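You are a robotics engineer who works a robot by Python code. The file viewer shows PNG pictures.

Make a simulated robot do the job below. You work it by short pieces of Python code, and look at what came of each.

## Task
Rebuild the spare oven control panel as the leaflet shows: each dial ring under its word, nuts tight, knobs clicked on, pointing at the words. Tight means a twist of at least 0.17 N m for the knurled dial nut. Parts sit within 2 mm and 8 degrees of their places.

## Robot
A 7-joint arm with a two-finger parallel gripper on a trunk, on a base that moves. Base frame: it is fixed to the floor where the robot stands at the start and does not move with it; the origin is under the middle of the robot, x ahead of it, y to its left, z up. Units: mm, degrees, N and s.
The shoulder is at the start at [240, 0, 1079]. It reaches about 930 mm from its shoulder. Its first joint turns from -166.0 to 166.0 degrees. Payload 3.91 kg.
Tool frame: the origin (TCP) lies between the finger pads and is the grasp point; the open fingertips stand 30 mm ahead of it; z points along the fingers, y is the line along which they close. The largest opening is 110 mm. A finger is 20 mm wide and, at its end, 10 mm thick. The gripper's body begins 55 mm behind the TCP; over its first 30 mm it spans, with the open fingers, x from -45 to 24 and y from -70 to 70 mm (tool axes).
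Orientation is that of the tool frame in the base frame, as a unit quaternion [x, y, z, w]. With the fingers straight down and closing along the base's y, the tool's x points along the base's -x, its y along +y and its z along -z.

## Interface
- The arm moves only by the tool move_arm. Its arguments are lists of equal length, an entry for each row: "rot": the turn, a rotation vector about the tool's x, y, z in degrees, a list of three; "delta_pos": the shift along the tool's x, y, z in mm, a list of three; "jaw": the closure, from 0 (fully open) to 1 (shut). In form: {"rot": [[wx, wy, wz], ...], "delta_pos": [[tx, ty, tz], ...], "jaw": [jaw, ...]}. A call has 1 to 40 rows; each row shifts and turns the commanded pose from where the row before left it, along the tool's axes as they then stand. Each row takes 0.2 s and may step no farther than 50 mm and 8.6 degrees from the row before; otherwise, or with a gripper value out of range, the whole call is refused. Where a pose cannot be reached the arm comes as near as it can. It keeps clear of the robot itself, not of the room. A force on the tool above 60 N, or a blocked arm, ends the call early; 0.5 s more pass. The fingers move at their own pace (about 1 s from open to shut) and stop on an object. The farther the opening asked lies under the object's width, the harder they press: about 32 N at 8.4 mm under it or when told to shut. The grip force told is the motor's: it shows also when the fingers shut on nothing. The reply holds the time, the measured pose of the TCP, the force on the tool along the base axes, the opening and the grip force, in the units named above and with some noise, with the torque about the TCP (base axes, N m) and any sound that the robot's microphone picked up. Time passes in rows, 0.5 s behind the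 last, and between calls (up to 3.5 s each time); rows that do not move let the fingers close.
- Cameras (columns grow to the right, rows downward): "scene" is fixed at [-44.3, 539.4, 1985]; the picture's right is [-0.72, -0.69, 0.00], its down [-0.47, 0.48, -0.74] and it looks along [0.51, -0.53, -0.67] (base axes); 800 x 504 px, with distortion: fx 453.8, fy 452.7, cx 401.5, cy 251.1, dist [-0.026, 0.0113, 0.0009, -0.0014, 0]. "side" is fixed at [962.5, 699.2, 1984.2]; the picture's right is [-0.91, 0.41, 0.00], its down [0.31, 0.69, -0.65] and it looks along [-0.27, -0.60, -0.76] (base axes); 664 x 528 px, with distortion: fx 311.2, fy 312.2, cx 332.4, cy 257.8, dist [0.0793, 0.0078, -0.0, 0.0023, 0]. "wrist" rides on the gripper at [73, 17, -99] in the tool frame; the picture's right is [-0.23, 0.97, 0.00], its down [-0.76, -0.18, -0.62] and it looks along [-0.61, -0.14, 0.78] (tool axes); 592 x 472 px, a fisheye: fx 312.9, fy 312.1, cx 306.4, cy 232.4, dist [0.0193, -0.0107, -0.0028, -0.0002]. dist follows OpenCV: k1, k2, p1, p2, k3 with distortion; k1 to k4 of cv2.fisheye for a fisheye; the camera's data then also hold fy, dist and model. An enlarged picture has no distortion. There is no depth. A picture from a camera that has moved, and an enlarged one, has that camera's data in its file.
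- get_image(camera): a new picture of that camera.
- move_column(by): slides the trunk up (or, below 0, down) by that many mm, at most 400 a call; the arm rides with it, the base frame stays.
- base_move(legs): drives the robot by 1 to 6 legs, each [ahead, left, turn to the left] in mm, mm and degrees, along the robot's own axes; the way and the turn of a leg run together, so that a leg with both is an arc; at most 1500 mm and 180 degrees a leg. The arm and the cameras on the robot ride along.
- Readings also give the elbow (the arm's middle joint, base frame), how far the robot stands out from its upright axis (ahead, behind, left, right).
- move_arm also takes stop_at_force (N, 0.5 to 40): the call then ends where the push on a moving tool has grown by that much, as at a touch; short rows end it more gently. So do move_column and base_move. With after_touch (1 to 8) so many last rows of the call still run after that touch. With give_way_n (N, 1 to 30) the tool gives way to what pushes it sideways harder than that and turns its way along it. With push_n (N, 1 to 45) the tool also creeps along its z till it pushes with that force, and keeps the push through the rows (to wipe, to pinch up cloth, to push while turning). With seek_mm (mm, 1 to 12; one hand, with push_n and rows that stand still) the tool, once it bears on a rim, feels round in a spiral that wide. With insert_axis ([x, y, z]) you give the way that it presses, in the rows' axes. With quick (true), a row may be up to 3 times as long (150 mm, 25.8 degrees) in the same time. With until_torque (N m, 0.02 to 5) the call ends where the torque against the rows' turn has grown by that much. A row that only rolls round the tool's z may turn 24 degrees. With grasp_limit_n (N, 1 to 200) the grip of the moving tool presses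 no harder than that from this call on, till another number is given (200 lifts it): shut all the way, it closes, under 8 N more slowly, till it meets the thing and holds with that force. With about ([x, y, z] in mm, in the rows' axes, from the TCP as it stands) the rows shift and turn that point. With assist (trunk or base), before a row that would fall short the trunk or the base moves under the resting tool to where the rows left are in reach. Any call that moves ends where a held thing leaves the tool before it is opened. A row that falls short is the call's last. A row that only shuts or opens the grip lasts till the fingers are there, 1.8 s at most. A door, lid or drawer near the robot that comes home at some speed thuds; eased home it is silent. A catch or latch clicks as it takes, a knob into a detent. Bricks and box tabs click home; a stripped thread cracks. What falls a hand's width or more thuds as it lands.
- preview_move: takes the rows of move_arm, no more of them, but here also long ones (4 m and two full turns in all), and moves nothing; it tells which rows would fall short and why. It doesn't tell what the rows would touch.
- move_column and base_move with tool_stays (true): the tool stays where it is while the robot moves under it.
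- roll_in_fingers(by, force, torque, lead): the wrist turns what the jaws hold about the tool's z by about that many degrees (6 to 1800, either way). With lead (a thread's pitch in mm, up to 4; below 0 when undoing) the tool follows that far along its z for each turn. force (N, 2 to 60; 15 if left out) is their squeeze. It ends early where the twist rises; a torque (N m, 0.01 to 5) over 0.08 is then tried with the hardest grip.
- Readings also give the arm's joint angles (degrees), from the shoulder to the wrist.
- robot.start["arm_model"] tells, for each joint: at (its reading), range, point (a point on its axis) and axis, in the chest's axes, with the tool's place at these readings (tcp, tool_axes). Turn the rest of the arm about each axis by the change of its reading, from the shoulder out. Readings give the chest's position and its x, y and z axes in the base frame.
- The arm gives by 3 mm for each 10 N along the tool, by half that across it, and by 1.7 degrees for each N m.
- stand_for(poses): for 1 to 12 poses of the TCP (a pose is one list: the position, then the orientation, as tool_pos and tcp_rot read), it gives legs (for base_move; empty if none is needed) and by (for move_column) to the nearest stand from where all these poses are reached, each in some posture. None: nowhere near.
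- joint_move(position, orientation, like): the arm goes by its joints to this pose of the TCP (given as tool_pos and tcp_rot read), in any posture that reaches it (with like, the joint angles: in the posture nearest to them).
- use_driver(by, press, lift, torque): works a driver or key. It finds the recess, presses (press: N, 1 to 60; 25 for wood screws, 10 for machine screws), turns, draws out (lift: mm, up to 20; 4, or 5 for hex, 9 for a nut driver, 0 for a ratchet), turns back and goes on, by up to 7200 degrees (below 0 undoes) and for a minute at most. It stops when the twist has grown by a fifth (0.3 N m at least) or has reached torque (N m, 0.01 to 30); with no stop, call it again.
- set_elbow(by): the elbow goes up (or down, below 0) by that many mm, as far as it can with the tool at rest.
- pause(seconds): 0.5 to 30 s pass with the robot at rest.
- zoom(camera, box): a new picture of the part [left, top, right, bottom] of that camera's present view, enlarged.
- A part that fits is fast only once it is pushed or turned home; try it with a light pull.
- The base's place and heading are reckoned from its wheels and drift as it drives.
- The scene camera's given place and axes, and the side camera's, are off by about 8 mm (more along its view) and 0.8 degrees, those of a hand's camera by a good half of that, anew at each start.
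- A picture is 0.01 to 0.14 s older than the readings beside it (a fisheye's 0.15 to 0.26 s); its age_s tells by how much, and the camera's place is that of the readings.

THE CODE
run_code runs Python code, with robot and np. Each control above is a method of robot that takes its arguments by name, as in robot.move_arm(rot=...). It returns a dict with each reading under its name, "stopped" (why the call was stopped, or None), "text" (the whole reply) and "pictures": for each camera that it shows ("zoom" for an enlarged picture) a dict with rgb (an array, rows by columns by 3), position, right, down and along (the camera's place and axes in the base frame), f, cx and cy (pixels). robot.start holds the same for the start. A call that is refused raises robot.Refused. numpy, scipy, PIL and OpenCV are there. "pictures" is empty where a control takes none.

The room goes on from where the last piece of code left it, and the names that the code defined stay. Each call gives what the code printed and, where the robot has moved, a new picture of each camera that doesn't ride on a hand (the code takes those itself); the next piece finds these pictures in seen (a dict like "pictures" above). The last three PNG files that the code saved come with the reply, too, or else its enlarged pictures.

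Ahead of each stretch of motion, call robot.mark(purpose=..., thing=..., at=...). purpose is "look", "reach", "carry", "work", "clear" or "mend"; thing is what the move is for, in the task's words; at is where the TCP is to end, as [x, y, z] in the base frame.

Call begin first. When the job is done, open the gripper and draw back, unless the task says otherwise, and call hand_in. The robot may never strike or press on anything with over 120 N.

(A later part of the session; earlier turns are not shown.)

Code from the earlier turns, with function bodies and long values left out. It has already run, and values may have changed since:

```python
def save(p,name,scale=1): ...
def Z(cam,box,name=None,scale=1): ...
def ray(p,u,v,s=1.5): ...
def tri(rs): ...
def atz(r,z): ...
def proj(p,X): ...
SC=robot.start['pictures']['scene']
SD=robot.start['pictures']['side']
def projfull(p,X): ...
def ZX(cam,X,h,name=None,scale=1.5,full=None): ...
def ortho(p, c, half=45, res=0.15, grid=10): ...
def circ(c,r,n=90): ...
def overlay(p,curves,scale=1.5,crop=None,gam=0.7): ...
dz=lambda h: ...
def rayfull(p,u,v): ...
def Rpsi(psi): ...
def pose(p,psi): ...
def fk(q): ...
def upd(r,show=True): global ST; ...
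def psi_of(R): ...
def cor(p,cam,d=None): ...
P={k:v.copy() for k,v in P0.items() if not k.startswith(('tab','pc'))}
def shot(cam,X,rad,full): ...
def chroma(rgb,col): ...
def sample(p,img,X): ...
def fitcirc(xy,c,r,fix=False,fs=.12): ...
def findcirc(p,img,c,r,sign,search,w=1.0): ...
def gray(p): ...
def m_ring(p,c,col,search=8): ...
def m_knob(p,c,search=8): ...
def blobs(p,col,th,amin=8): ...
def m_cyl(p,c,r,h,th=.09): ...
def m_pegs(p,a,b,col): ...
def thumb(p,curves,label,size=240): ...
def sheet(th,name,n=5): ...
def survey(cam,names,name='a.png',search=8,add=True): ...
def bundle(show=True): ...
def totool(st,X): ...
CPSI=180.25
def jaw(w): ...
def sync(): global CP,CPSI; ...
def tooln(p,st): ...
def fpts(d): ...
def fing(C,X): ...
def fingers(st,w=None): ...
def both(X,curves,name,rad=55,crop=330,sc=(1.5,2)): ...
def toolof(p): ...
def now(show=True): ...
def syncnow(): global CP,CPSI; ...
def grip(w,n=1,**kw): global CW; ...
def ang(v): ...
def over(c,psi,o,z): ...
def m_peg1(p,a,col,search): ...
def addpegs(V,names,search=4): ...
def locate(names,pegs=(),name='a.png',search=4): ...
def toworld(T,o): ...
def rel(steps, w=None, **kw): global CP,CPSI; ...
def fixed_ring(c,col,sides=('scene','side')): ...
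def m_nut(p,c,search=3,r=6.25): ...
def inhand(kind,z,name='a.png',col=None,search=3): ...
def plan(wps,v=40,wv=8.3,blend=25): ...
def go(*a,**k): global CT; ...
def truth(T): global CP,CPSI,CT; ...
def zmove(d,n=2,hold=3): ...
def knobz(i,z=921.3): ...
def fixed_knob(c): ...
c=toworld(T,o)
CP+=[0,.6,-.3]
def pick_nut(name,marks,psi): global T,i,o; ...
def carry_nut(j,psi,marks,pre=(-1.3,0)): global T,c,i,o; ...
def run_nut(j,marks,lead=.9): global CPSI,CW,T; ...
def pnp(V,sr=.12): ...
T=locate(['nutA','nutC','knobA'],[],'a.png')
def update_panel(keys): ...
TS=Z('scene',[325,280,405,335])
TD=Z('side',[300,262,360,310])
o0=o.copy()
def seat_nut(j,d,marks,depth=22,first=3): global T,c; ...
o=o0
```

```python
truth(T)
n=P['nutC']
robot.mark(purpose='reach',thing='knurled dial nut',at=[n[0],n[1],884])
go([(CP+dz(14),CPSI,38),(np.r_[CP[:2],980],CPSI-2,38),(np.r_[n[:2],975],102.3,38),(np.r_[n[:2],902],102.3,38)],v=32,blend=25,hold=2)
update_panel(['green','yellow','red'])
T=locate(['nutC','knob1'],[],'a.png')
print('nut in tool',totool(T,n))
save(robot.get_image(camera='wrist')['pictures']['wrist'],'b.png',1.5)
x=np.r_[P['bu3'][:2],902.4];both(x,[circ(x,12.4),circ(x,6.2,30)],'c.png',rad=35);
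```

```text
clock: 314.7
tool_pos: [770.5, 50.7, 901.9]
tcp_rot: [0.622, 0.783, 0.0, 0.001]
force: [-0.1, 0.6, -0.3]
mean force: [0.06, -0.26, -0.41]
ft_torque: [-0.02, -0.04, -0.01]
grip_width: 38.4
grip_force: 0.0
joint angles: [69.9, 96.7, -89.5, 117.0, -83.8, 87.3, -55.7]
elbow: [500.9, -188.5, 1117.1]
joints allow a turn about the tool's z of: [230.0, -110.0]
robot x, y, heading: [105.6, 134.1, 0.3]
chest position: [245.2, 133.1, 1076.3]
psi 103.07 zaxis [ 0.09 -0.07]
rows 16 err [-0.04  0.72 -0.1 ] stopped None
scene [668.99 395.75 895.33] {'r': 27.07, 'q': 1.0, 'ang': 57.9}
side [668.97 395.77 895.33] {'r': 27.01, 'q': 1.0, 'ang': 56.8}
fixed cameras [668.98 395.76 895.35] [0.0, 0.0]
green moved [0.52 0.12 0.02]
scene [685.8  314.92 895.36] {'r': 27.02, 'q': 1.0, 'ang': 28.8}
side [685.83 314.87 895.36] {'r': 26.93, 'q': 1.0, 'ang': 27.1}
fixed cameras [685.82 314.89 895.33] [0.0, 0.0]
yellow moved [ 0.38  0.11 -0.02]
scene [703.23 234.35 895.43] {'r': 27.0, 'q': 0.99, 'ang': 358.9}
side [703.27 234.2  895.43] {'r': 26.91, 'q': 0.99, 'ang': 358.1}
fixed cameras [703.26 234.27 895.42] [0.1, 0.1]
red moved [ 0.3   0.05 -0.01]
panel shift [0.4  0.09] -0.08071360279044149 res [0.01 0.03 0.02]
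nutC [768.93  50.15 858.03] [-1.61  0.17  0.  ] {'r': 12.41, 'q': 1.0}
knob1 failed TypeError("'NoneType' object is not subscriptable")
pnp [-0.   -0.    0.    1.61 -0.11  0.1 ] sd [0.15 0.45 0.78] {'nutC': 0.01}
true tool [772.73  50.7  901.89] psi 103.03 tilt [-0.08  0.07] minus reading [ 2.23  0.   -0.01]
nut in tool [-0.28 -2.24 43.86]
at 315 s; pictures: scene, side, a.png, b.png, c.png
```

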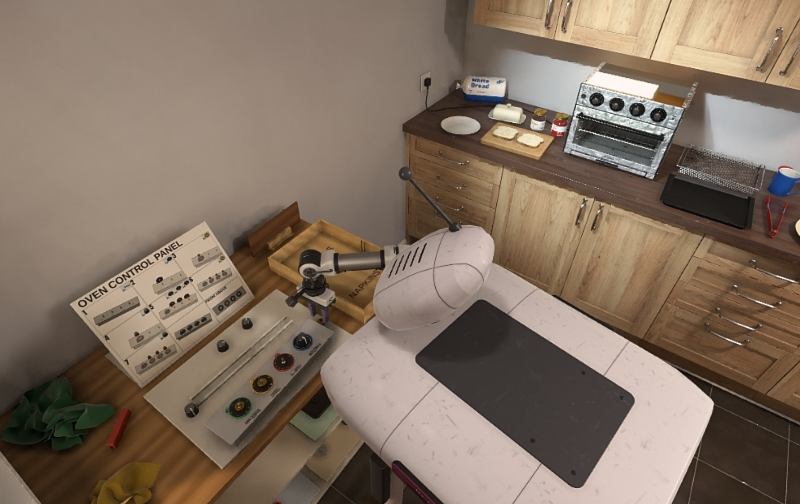

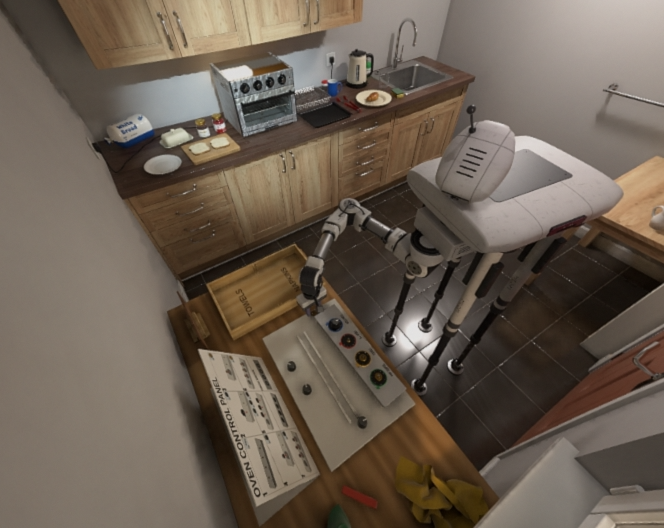

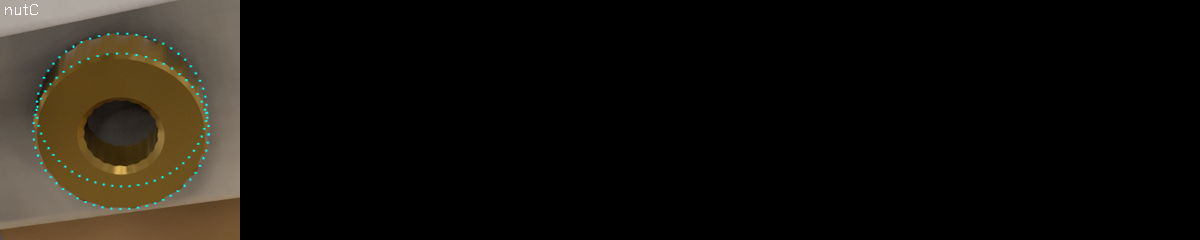

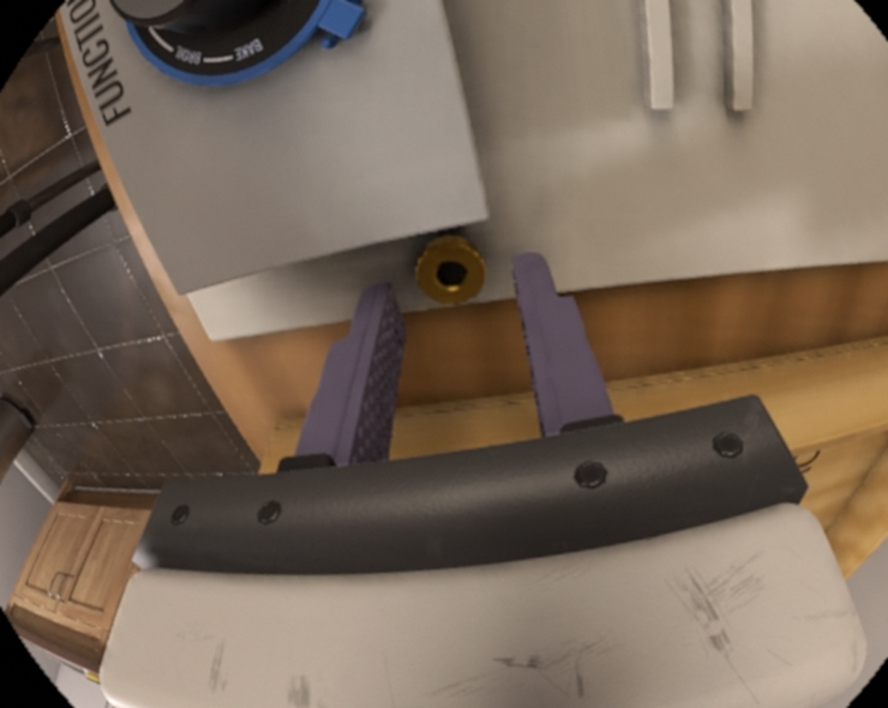

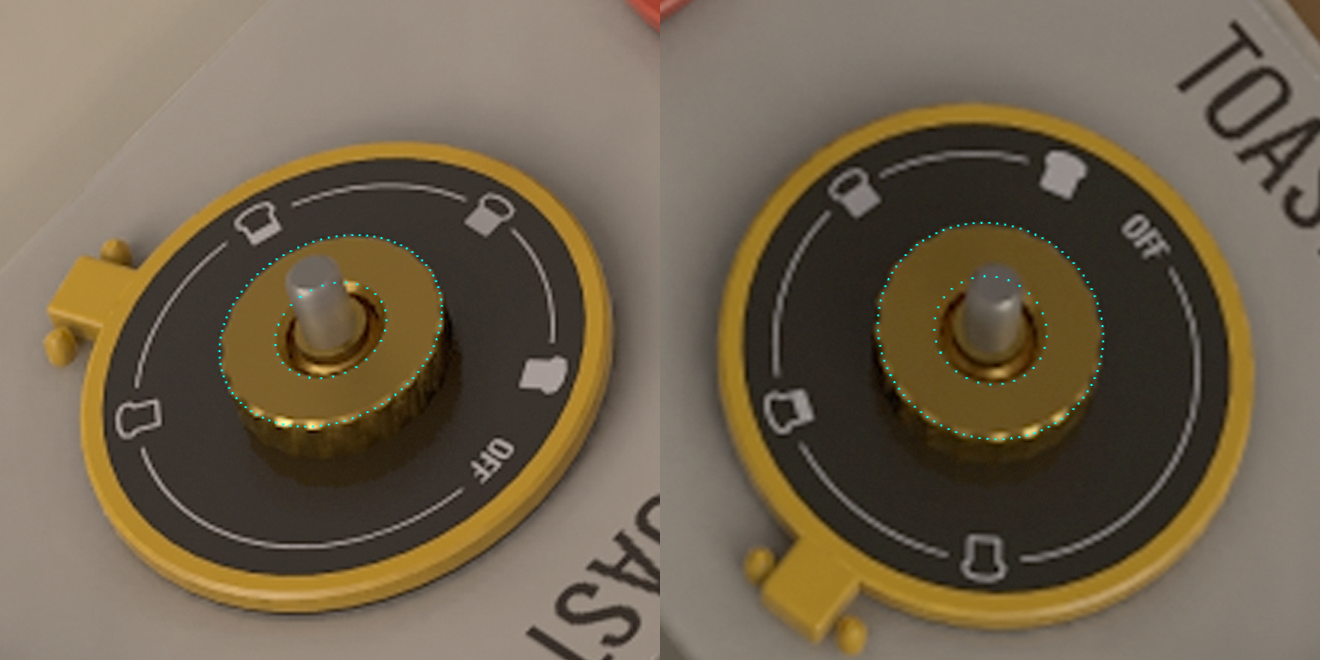

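```python
print(pick_nut('nutC',[],102.6))
```

```text
clock: 316.5
tool_pos: [768.6, 49.4, 884.7]
tcp_rot: [0.626, 0.78, 0.001, 0.0]
force: [0.0, -0.9, -0.2]
mean force: [0.23, 0.01, -0.21]
ft_torque: [-0.01, -0.01, 0.01]
grip_width: 38.4
grip_force: 0.0
joint angles: [70.0, 95.6, -91.5, 117.6, -85.7, 86.0, -54.9]
elbow: [500.3, -190.5, 1112.5]
joints allow a turn about the tool's z of: [230.0, -110.0]
robot x, y, heading: [105.7, 134.1, 0.3]
chest position: [245.3, 133.1, 1076.3]
psi 102.5 zaxis [0.07 0.09]
rows 8 err [-1.94 -0.58  0.4 ] stopped None
nutC [768.79  50.25 858.03] [-1.75  0.27  0.  ] {'r': 10.77, 'q': 0.51}
Traceback (most recent call last):
  File "code53", line 5, in pick_nut
    T=locate([name]+marks,[],None)
  File "code20", line 31, in locate
    V=survey('wrist',names,name,search,add=False);addpegs(V,pegs,search);LV.append(V);return pnp(V)
                                                                                             ~~~^^^
  File "code57", line 9, in pnp
    x=least_squares(f,np.zeros(6)).x;s=least_squares(f,x,loss='cauchy',f_scale=2);x=s.x
      ~~~~~~~~~~~~~^^^^^^^^^^^^^^^
  File "code57", line 8, in f
    return np.r_[x[:3]/sr,x[3:]/2,(np.cross((X-o)@(R@M),D)/sg[:,None]).ravel(),(np.linalg.norm(XR-o,axis=1)-rr)/rs]
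                                             ~^~
ValueError: operands could not be broadcast together with shapes (0,) (3,)
at 317 s; pictures: scene, side, 702_zoom.png
```

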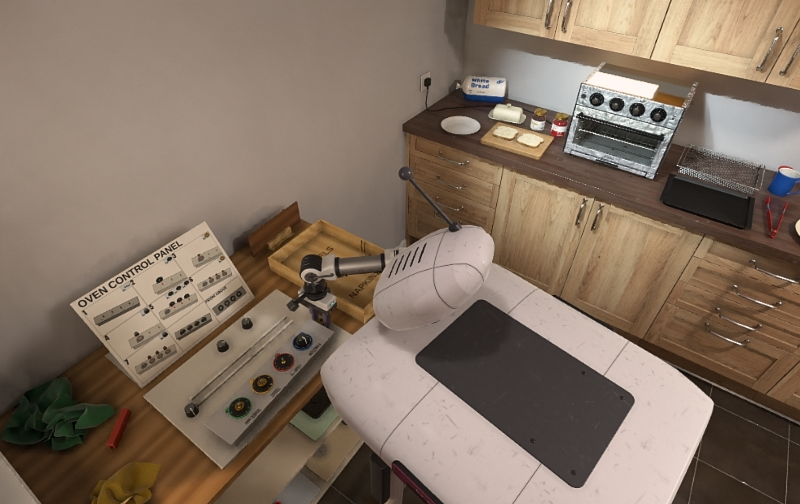

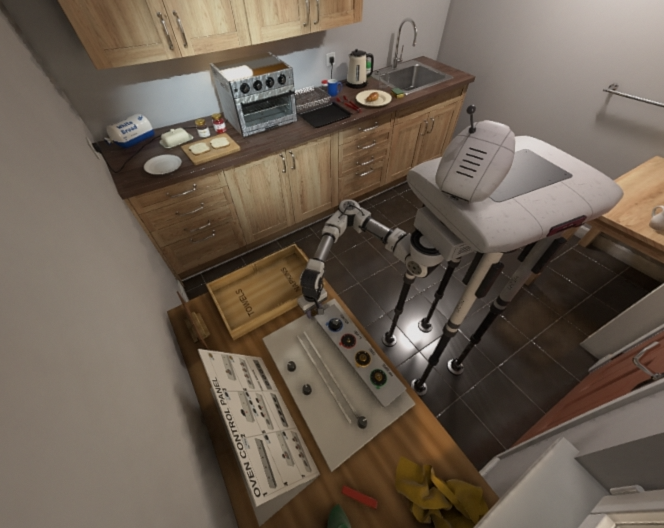

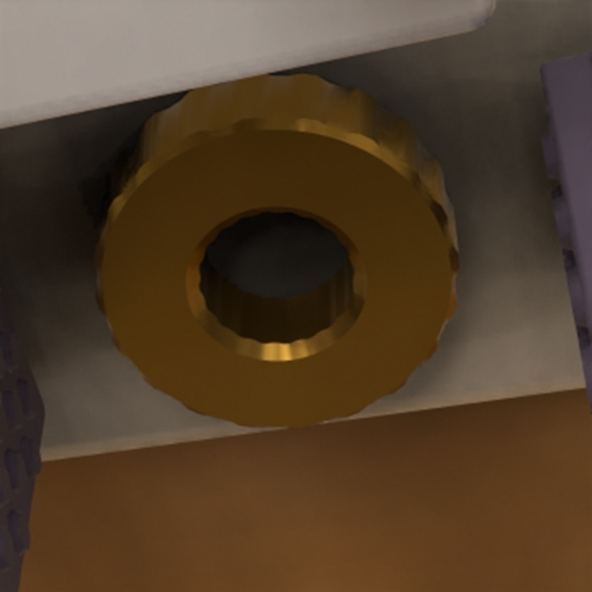

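```python
o,i=inhand('nut',26.4,name='a.png')
if abs(o[0])<1.6 and abs(o[1])<2.5:
    T=dict(tool_pos=P['nutC']-Rpsi(102.5).apply(o),psi=102.5,tcp_rot=Rpsi(102.5).as_quat());print(T)
    r=grip(16,3)
    o,i=inhand('nut',26.4,name='b.png')
```

```text
in hand [-0.84 -0.4  26.4 ] {'r': 6.16, 'q': 0.82}
{'tool_pos': array([770.76,  50.89, 884.43]), 'psi': 102.5, 'tcp_rot': array([0.63, 0.78, 0.  , 0.  ])}
clock: 317.9
tool_pos: [768.6, 49.4, 884.6]
tcp_rot: [0.626, 0.78, 0.001, 0.0]
force: [-0.1, 0.9, 0.0]
mean force: [-0.08, 0.01, -0.08]
ft_torque: [0.0, 0.0, 0.02]
grip_width: 23.6
grip_force: 31.6
joint angles: [70.1, 95.5, -91.5, 117.6, -85.8, 86.0, -54.9]
elbow: [500.3, -190.5, 1112.5]
joints allow a turn about the tool's z of: [230.0, -110.0]
robot x, y, heading: [105.7, 134.1, 0.3]
chest position: [245.3, 133.1, 1076.3]
psi 102.5 zaxis [0.07 0.09]
in hand [-1.   -0.27 26.4 ] {'r': 6.18, 'q': 0.86}
at 318 s; pictures: scene, side, a.png, b.png
```

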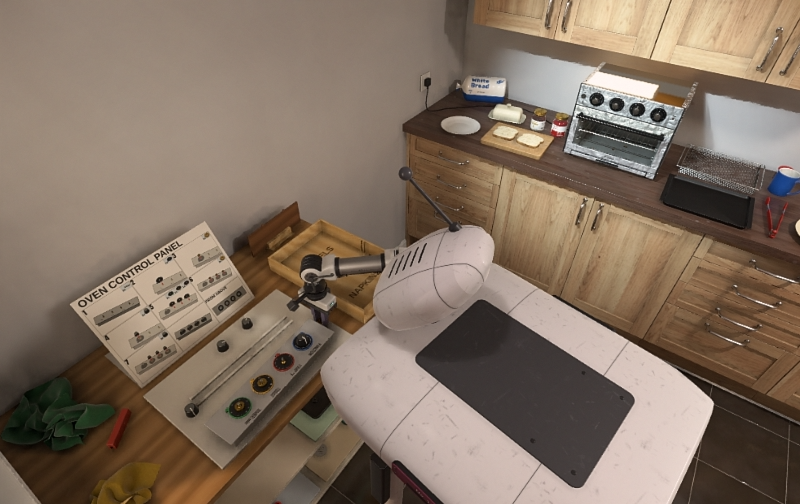

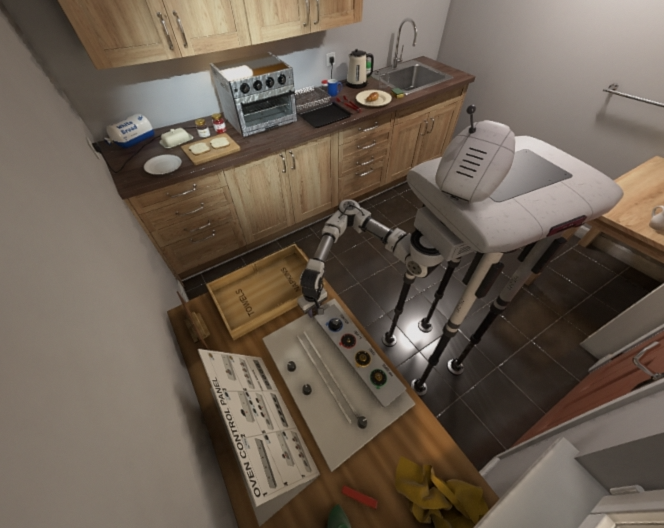

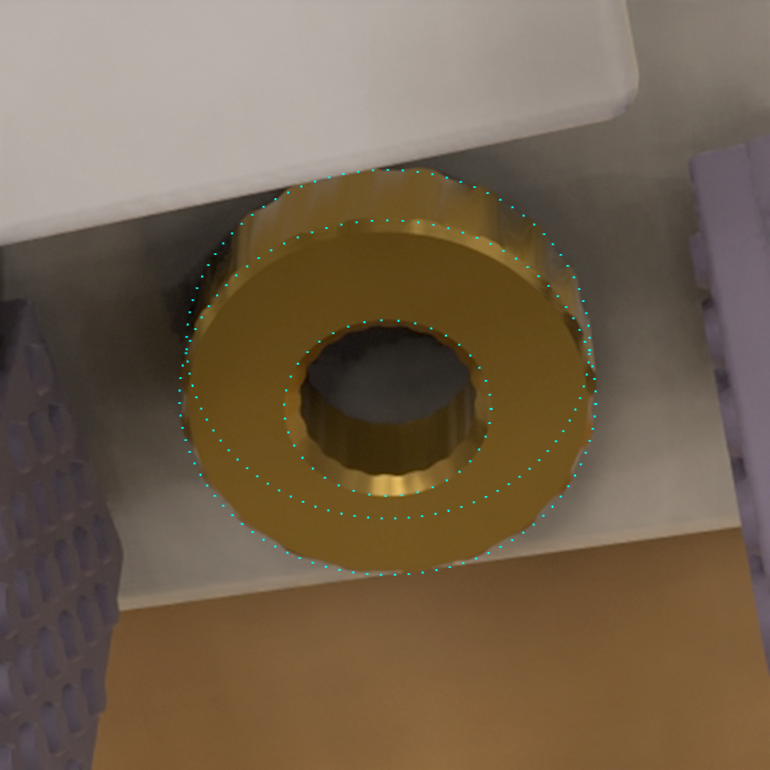

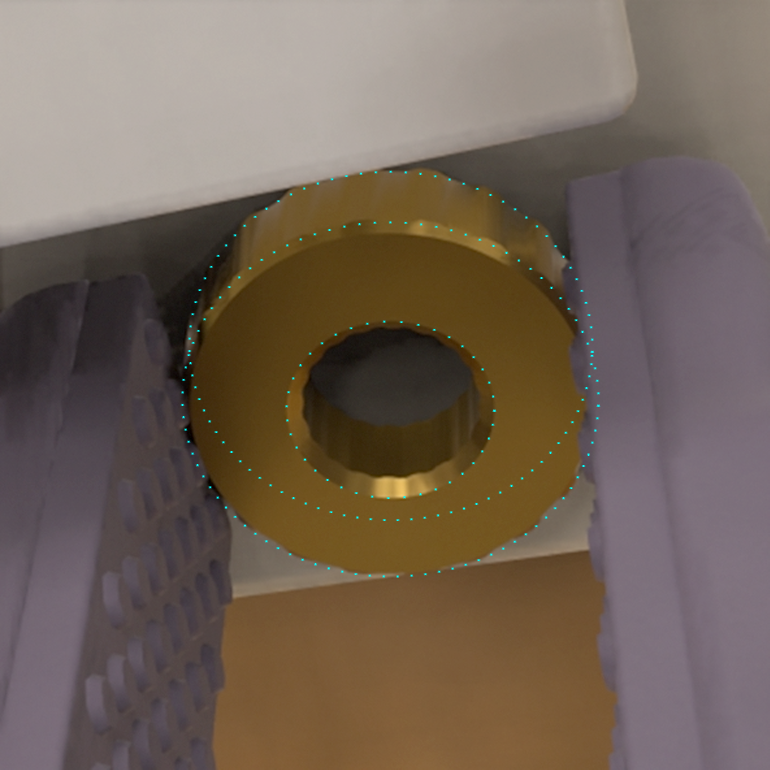

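```python
o0=o.copy();truth(T);bu=P['bu2'];psi=102.5
tg=over(bu,psi,o,953)
robot.mark(purpose='carry',thing='knurled dial nut',at=[bu[0],bu[1],933])
go([(np.r_[CP[:2],976],psi,16),(tg+dz(22),psi,16),(tg,psi,16)],v=30,hold=2)
o,i=inhand('nut',o[2],name='b.png')
T=locate(['red','yellow'],[],None)
c=toworld(T,o0);print('nut',c,c-bu)
both(c-dz(10),[circ(c,12.4),circ(c-dz(7),12.4),circ(c,6.2,30)],'c.png',rad=35);
```

```text
clock: 320.9
tool_pos: [702.9, 235.4, 951.1]
tcp_rot: [0.626, 0.78, 0.001, -0.001]
force: [-0.3, -0.4, -0.2]
mean force: [0.37, -0.07, -0.29]
ft_torque: [-0.02, 0.03, -0.02]
grip_width: 23.6
grip_force: 31.4
joint angles: [50.1, 105.4, -84.0, 127.6, -74.2, 85.2, -24.6]
elbow: [597.5, -108.3, 1176.1]
joints allow a turn about the tool's z of: [200.0, -150.0]
robot x, y, heading: [105.7, 134.1, 0.3]
chest position: [245.3, 133.1, 1076.3]
psi 102.5 zaxis [-0.02  0.16]
rows 14 err [-0.26 -0.65 -1.9 ] stopped None
in hand [-1.01 -0.27 26.4 ] {'r': 6.19, 'q': 0.78}
red [700.43 234.47 895.42] [-2.83  0.2   0.  ] {'r': 27.05, 'q': 0.7, 'ang': 359.1}
yellow [683.   315.42 895.33] [-2.83  0.53  0.  ] {'r': 27.09, 'q': 0.86, 'ang': 26.6}
pnp [-0.01 -0.01  0.02  2.8  -0.47 -0.46] sd [0.16 0.16 0.21] {'red': 0.04, 'yellow': 0.05}
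true tool [704.43 235.77 951.46] psi 102.53 tilt [0.04 0.19] minus reading [1.53 0.37 0.36]
nut [704.41 234.82 925.06] [ 1.3  -0.2  23.72]
at 321 s; pictures: scene, side, b.png, c.png
```

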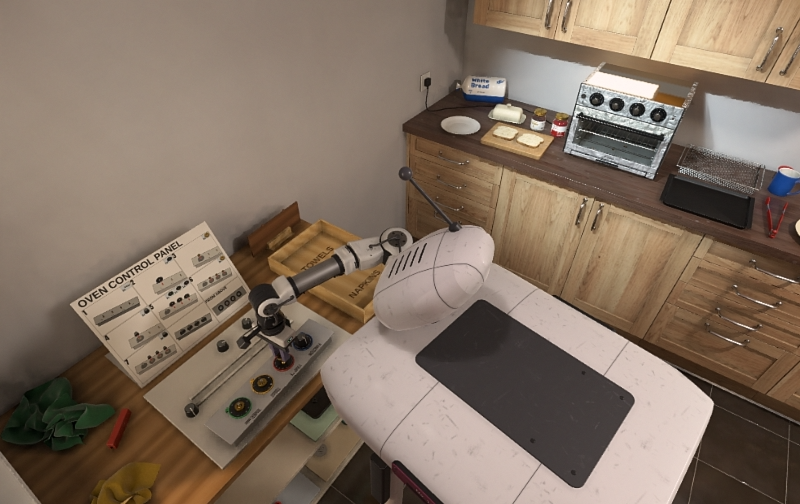

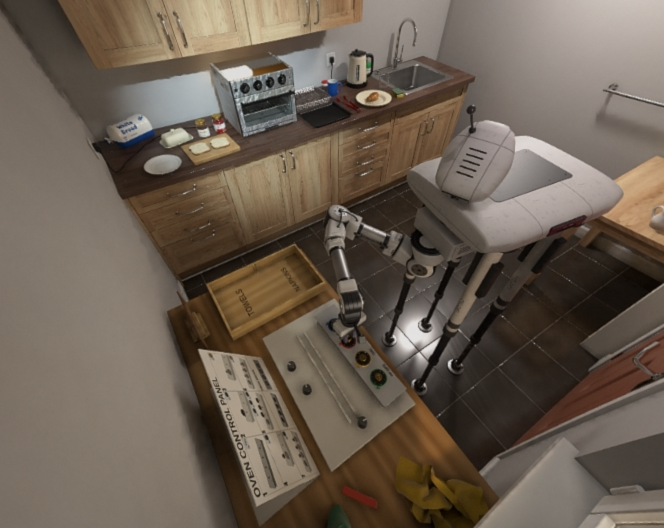

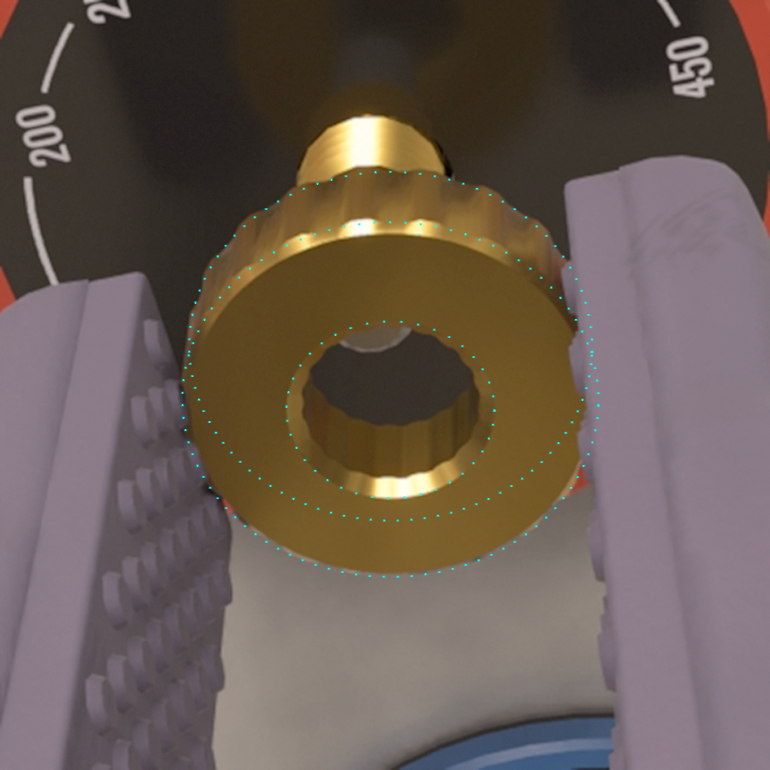

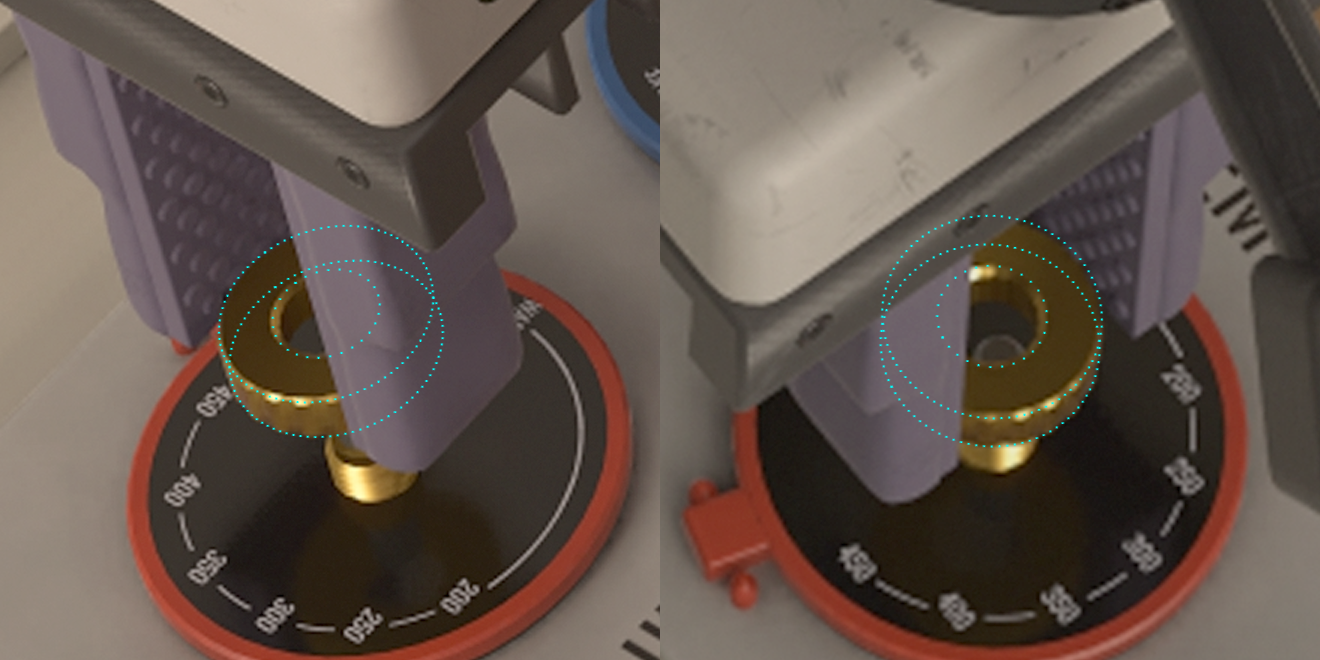

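```python
seat_nut('2',(-1.25,0.1),['red','yellow'],depth=22)
```

```text
clock: 323.6
tool_pos: [700.5, 235.7, 932.2]
tcp_rot: [0.626, 0.78, 0.001, 0.0]
force: [0.2, -0.5, 0.6]
ft_torque: [0.0, 0.04, 0.01]
grip_width: 23.6
grip_force: 31.0
joint angles: [49.9, 104.3, -86.5, 128.4, -76.5, 83.8, -24.0]
elbow: [597.6, -108.3, 1168.4]
joints allow a turn about the tool's z of: [200.0, -150.0]
robot x, y, heading: [105.7, 134.1, 0.3]
chest position: [245.2, 133.1, 1076.3]
stopped in row 11: the force on the tool changed by as much as was asked; the commanded pose now lies on the row's line, as far along as the tool got
psi 102.5 zaxis [0.07 0.09]
rows 13 err [-1.15  0.2   3.1 ] stopped stopped in row 11: the force on the tool changed by as much as was asked; the commanded pose now lies on the row's line, as far along as the tool got
red [701.75 234.35 895.42] [-1.52  0.08  0.  ] {'r': 26.9, 'q': 0.75, 'ang': 359.5}
yellow [684.47 314.87 895.33] [-1.35 -0.02  0.  ] {'r': 26.93, 'q': 0.85, 'ang': 26.8}
pnp [ 0.   -0.    0.05  1.49  0.08  0.37] sd [0.13 0.14 0.2 ] {'red': 0.05, 'yellow': 0.06}
true tool [703.17 235.72 933.44] psi 102.54 tilt [0.01 0.08] minus reading [2.67 0.02 1.24]
nut [703.12 234.72 907.05] [ 0.01 -0.29  5.71]
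in hand [-0.98 -0.27 26.39] {'r': 6.17, 'q': 0.8}
at 324 s; pictures: scene, side, b.png, c.png
```

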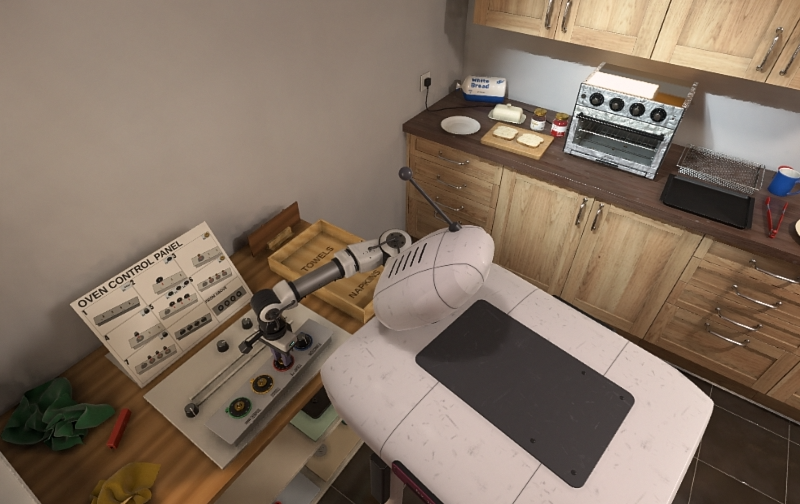

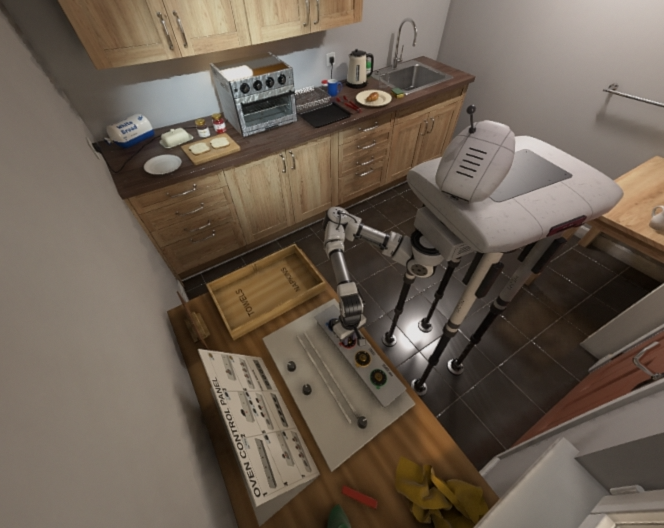

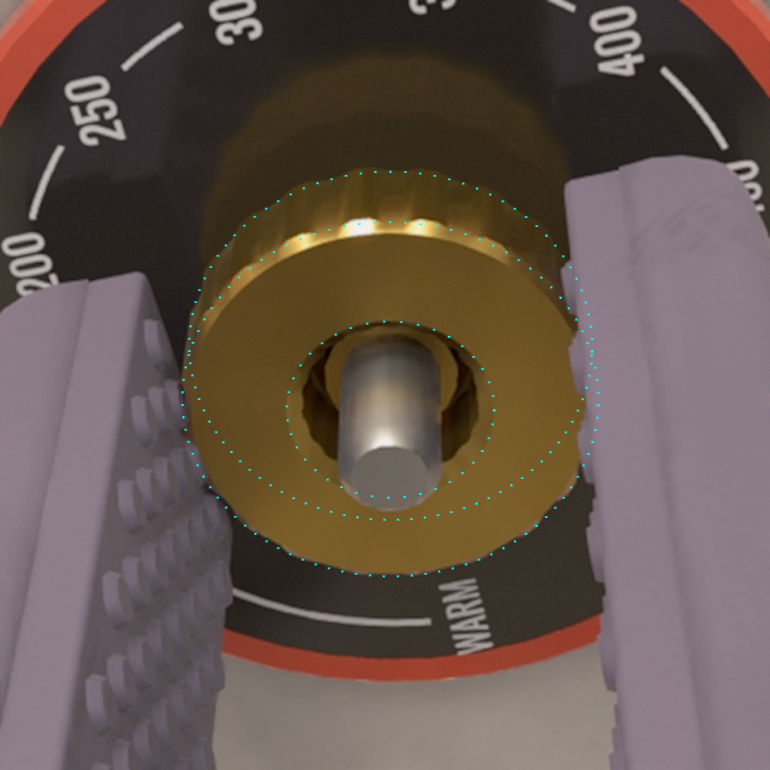

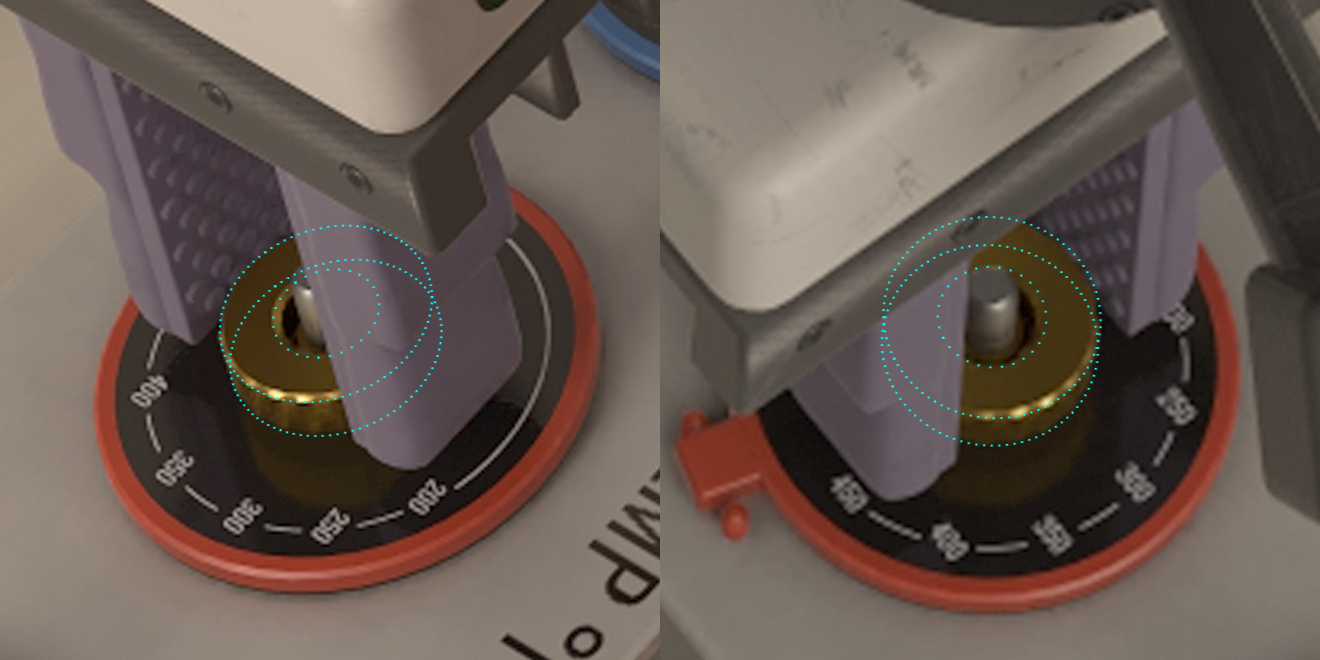

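```python
run_nut('2',['red','yellow','knob1','knobC'],lead=1.25)
```

```text
clock: 378.9
tool_pos: [701.0, 235.1, 928.7]
tcp_rot: [0.747, 0.665, -0.005, 0.0]
force: [-0.1, -0.1, -0.5]
mean force: [-0.18, 0.09, -0.07]
ft_torque: [-0.01, -0.01, 0.01]
grip_width: 38.2
grip_force: 0.0
joint angles: [49.5, 105.2, -87.6, 128.2, -76.2, 83.0, -4.9]
elbow: [600.3, -107.4, 1171.5]
robot x, y, heading: [105.7, 134.1, 0.3]
chest position: [245.3, 133.1, 1076.3]
fingers rolled: 1094.0
strokes: 10
stopped: the twist at the wrist rose to the torque asked for
psi 83.35 zaxis [-0.43 -0.38]
red [701.18 235.16 895.42] [-2.08  0.89  0.  ] {'r': 26.85, 'q': 0.79, 'ang': 358.6}
yellow [683.7  315.54 895.33] [-2.13  0.65  0.  ] {'r': 26.84, 'q': 1.0, 'ang': 26.9}
knob1 [721.57 151.79 920.78] [ 1.59 -2.93  0.  ] {'r': 11.29, 'q': 0.52, 'ang': 172.9}
knobC failed TypeError("'NoneType' object is not subscriptable")
pnp [ 0.01 -0.   -0.04  2.26 -0.61  0.64] sd [0.14 0.13 0.2 ] {'red': 0.08, 'yellow': 0.09}
true tool [703.81 235.86 929.67] psi 83.28 tilt [-0.4  -0.37] minus reading [2.81 0.76 0.97]
in hand [-1.12 -0.3  27.28] {'r': 6.19, 'q': 0.69}
nut off [ 0.09 -0.41 -0.  ]
at 379 s; pictures: scene, side, b.png, c.png
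```

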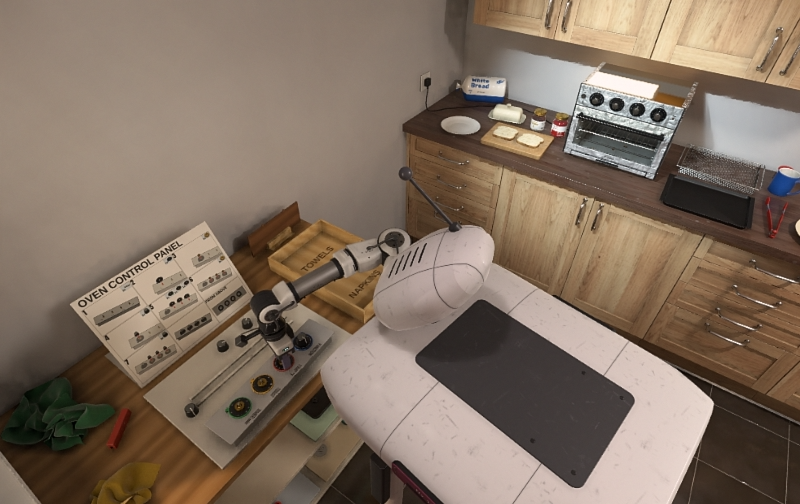

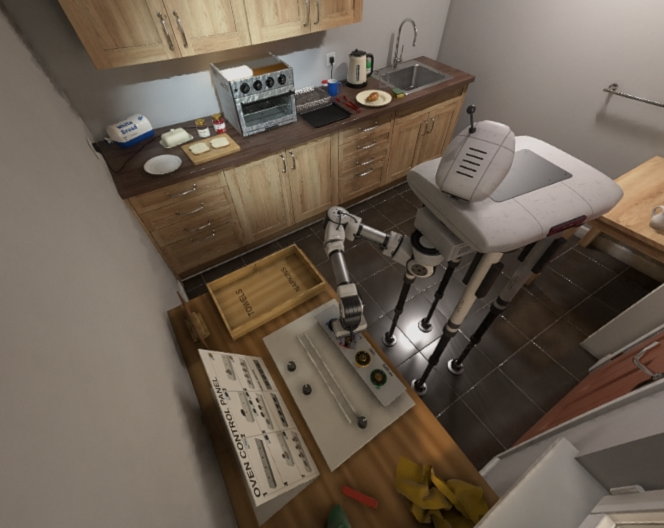

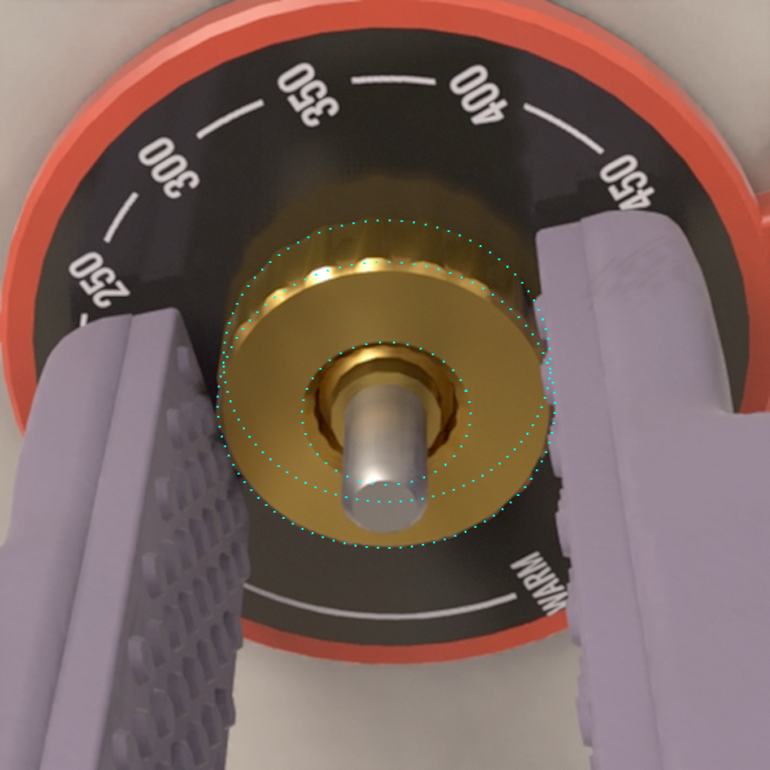

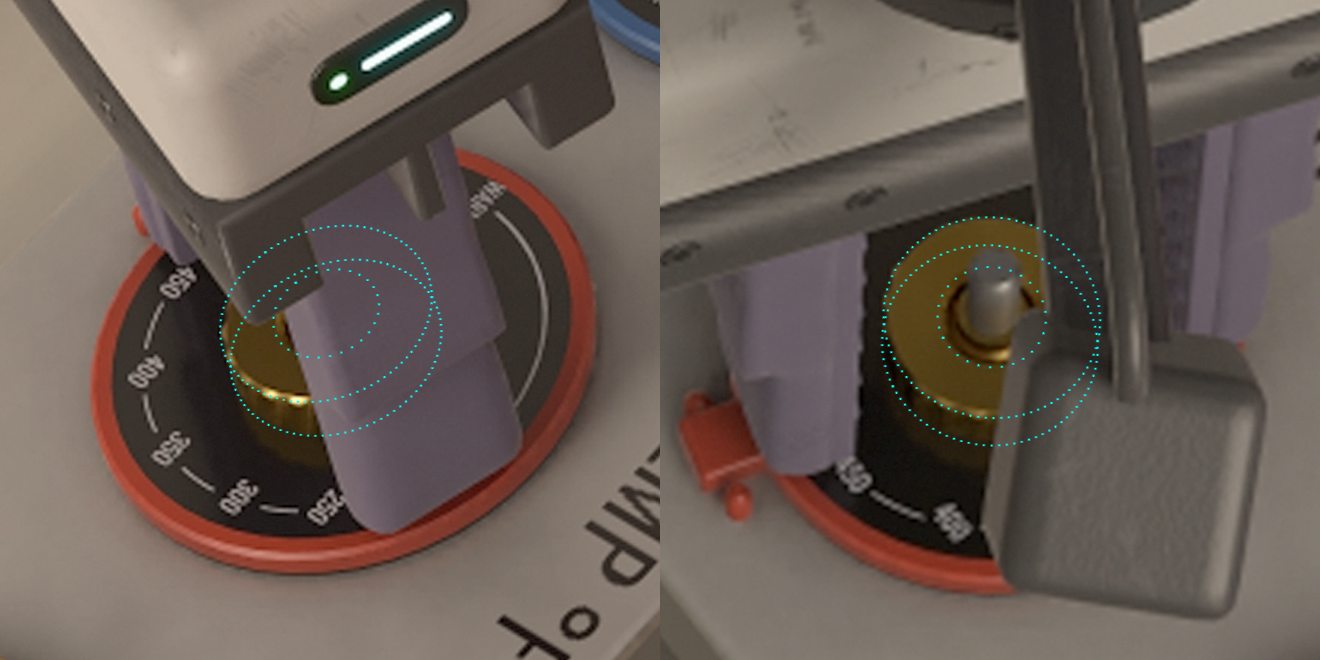

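```python
truth(T)
k=P['knobA']
robot.mark(purpose='reach',thing='knob',at=[k[0],k[1],893])
go([(CP+dz(14),CPSI,38),(np.r_[CP[:2],972],CPSI+3,44),(np.r_[k[:2],960],137,44),(np.r_[k[:2],916],140.3,44)],v=32,blend=25,hold=2)
update_panel(['green','yellow','red'])
T=locate(['knobA','knobC'],[],'a.png')
print('knob in tool',totool(T,k))
save(robot.get_image(camera='wrist')['pictures']['wrist'],'b.png',1.5)
th=[]
for j in '234':
    x=np.r_[P['bu'+j][:2],902.4];rs=[]
    for cam,F in(('scene',SC),('side',SD)):
        p=shot(cam,x,35,cor(F,cam));th.append(overlay(p,[circ(x-dz(.3),12.4,40),circ(x-dz(6.7),12.4,40)],1.6 if cam=='scene' else 2.1,200))
save(np.vstack([np.hstack(th[::2]),np.hstack(th[1::2])]),'c.png')
```

```text
clock: 381.6
tool_pos: [924.3, 224.0, 914.4]
tcp_rot: [0.337, 0.942, -0.001, -0.001]
force: [-0.8, 0.0, 0.3]
mean force: [-0.15, -0.44, -0.64]
ft_torque: [-0.04, -0.01, 0.02]
grip_width: 43.1
grip_force: 0.0
joint angles: [32.5, 96.3, -91.1, 82.1, -83.6, 89.9, -90.7]
elbow: [668.5, -27.4, 1115.9]
joints allow a turn about the tool's z of: [270.0, -80.0]
robot x, y, heading: [105.7, 134.1, 0.3]
chest position: [245.2, 133.1, 1076.3]
psi 140.63 zaxis [-0.15 -0.07]
rows 13 err [-2.62  2.47 -1.6 ] stopped None
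scene [668.97 395.69 895.35] {'r': 27.06, 'q': 1.0, 'ang': 57.9}
side [668.98 395.7  895.35] {'r': 27.0, 'q': 1.0, 'ang': 57.0}
fixed cameras [668.98 395.69 895.34] [0.0, 0.0]
green moved [-0.   -0.07 -0.01]
scene [685.8  314.84 895.33] {'r': 27.01, 'q': 1.0, 'ang': 28.8}
side [685.81 314.79 895.33] {'r': 26.93, 'q': 1.0, 'ang': 27.0}
fixed cameras [685.8  314.82 895.33] [0.0, 0.0]
yellow moved [-0.02 -0.07  0.  ]
scene [703.02 234.3  895.42] {'r': 26.98, 'q': 0.99, 'ang': 358.9}
side [703.1  234.13 895.42] {'r': 26.93, 'q': 0.99, 'ang': 358.0}
fixed cameras [703.09 234.2  895.37] [0.1, 0.1]
red moved [-0.18 -0.07 -0.05]
panel shift [-0.07 -0.07] -0.0586681916740106 res [0.02 0.05 0.03]
knobA [925.73 222.88 874.5 ] [-1.19  1.34  0.  ] {'r': 11.77, 'q': 0.98, 'ang': 318.9}
knobC [903.26 320.39 874.54] [-1.41  0.96  0.  ] {'r': 11.74, 'q': 0.97, 'ang': 263.5}
pnp [ 0.02  0.   -0.1   1.1  -1.13  0.43] sd [0.15 0.14 0.25] {'knobA': 0.05, 'knobC': 0.05}
true tool [925.69 224.24 914.47] psi 140.50 tilt [-0.07 -0.19] minus reading [1.39 0.24 0.07]
knob in tool [-2.63 -1.18 39.97]
at 382 s; pictures: scene, side, a.png, b.png, c.png
```

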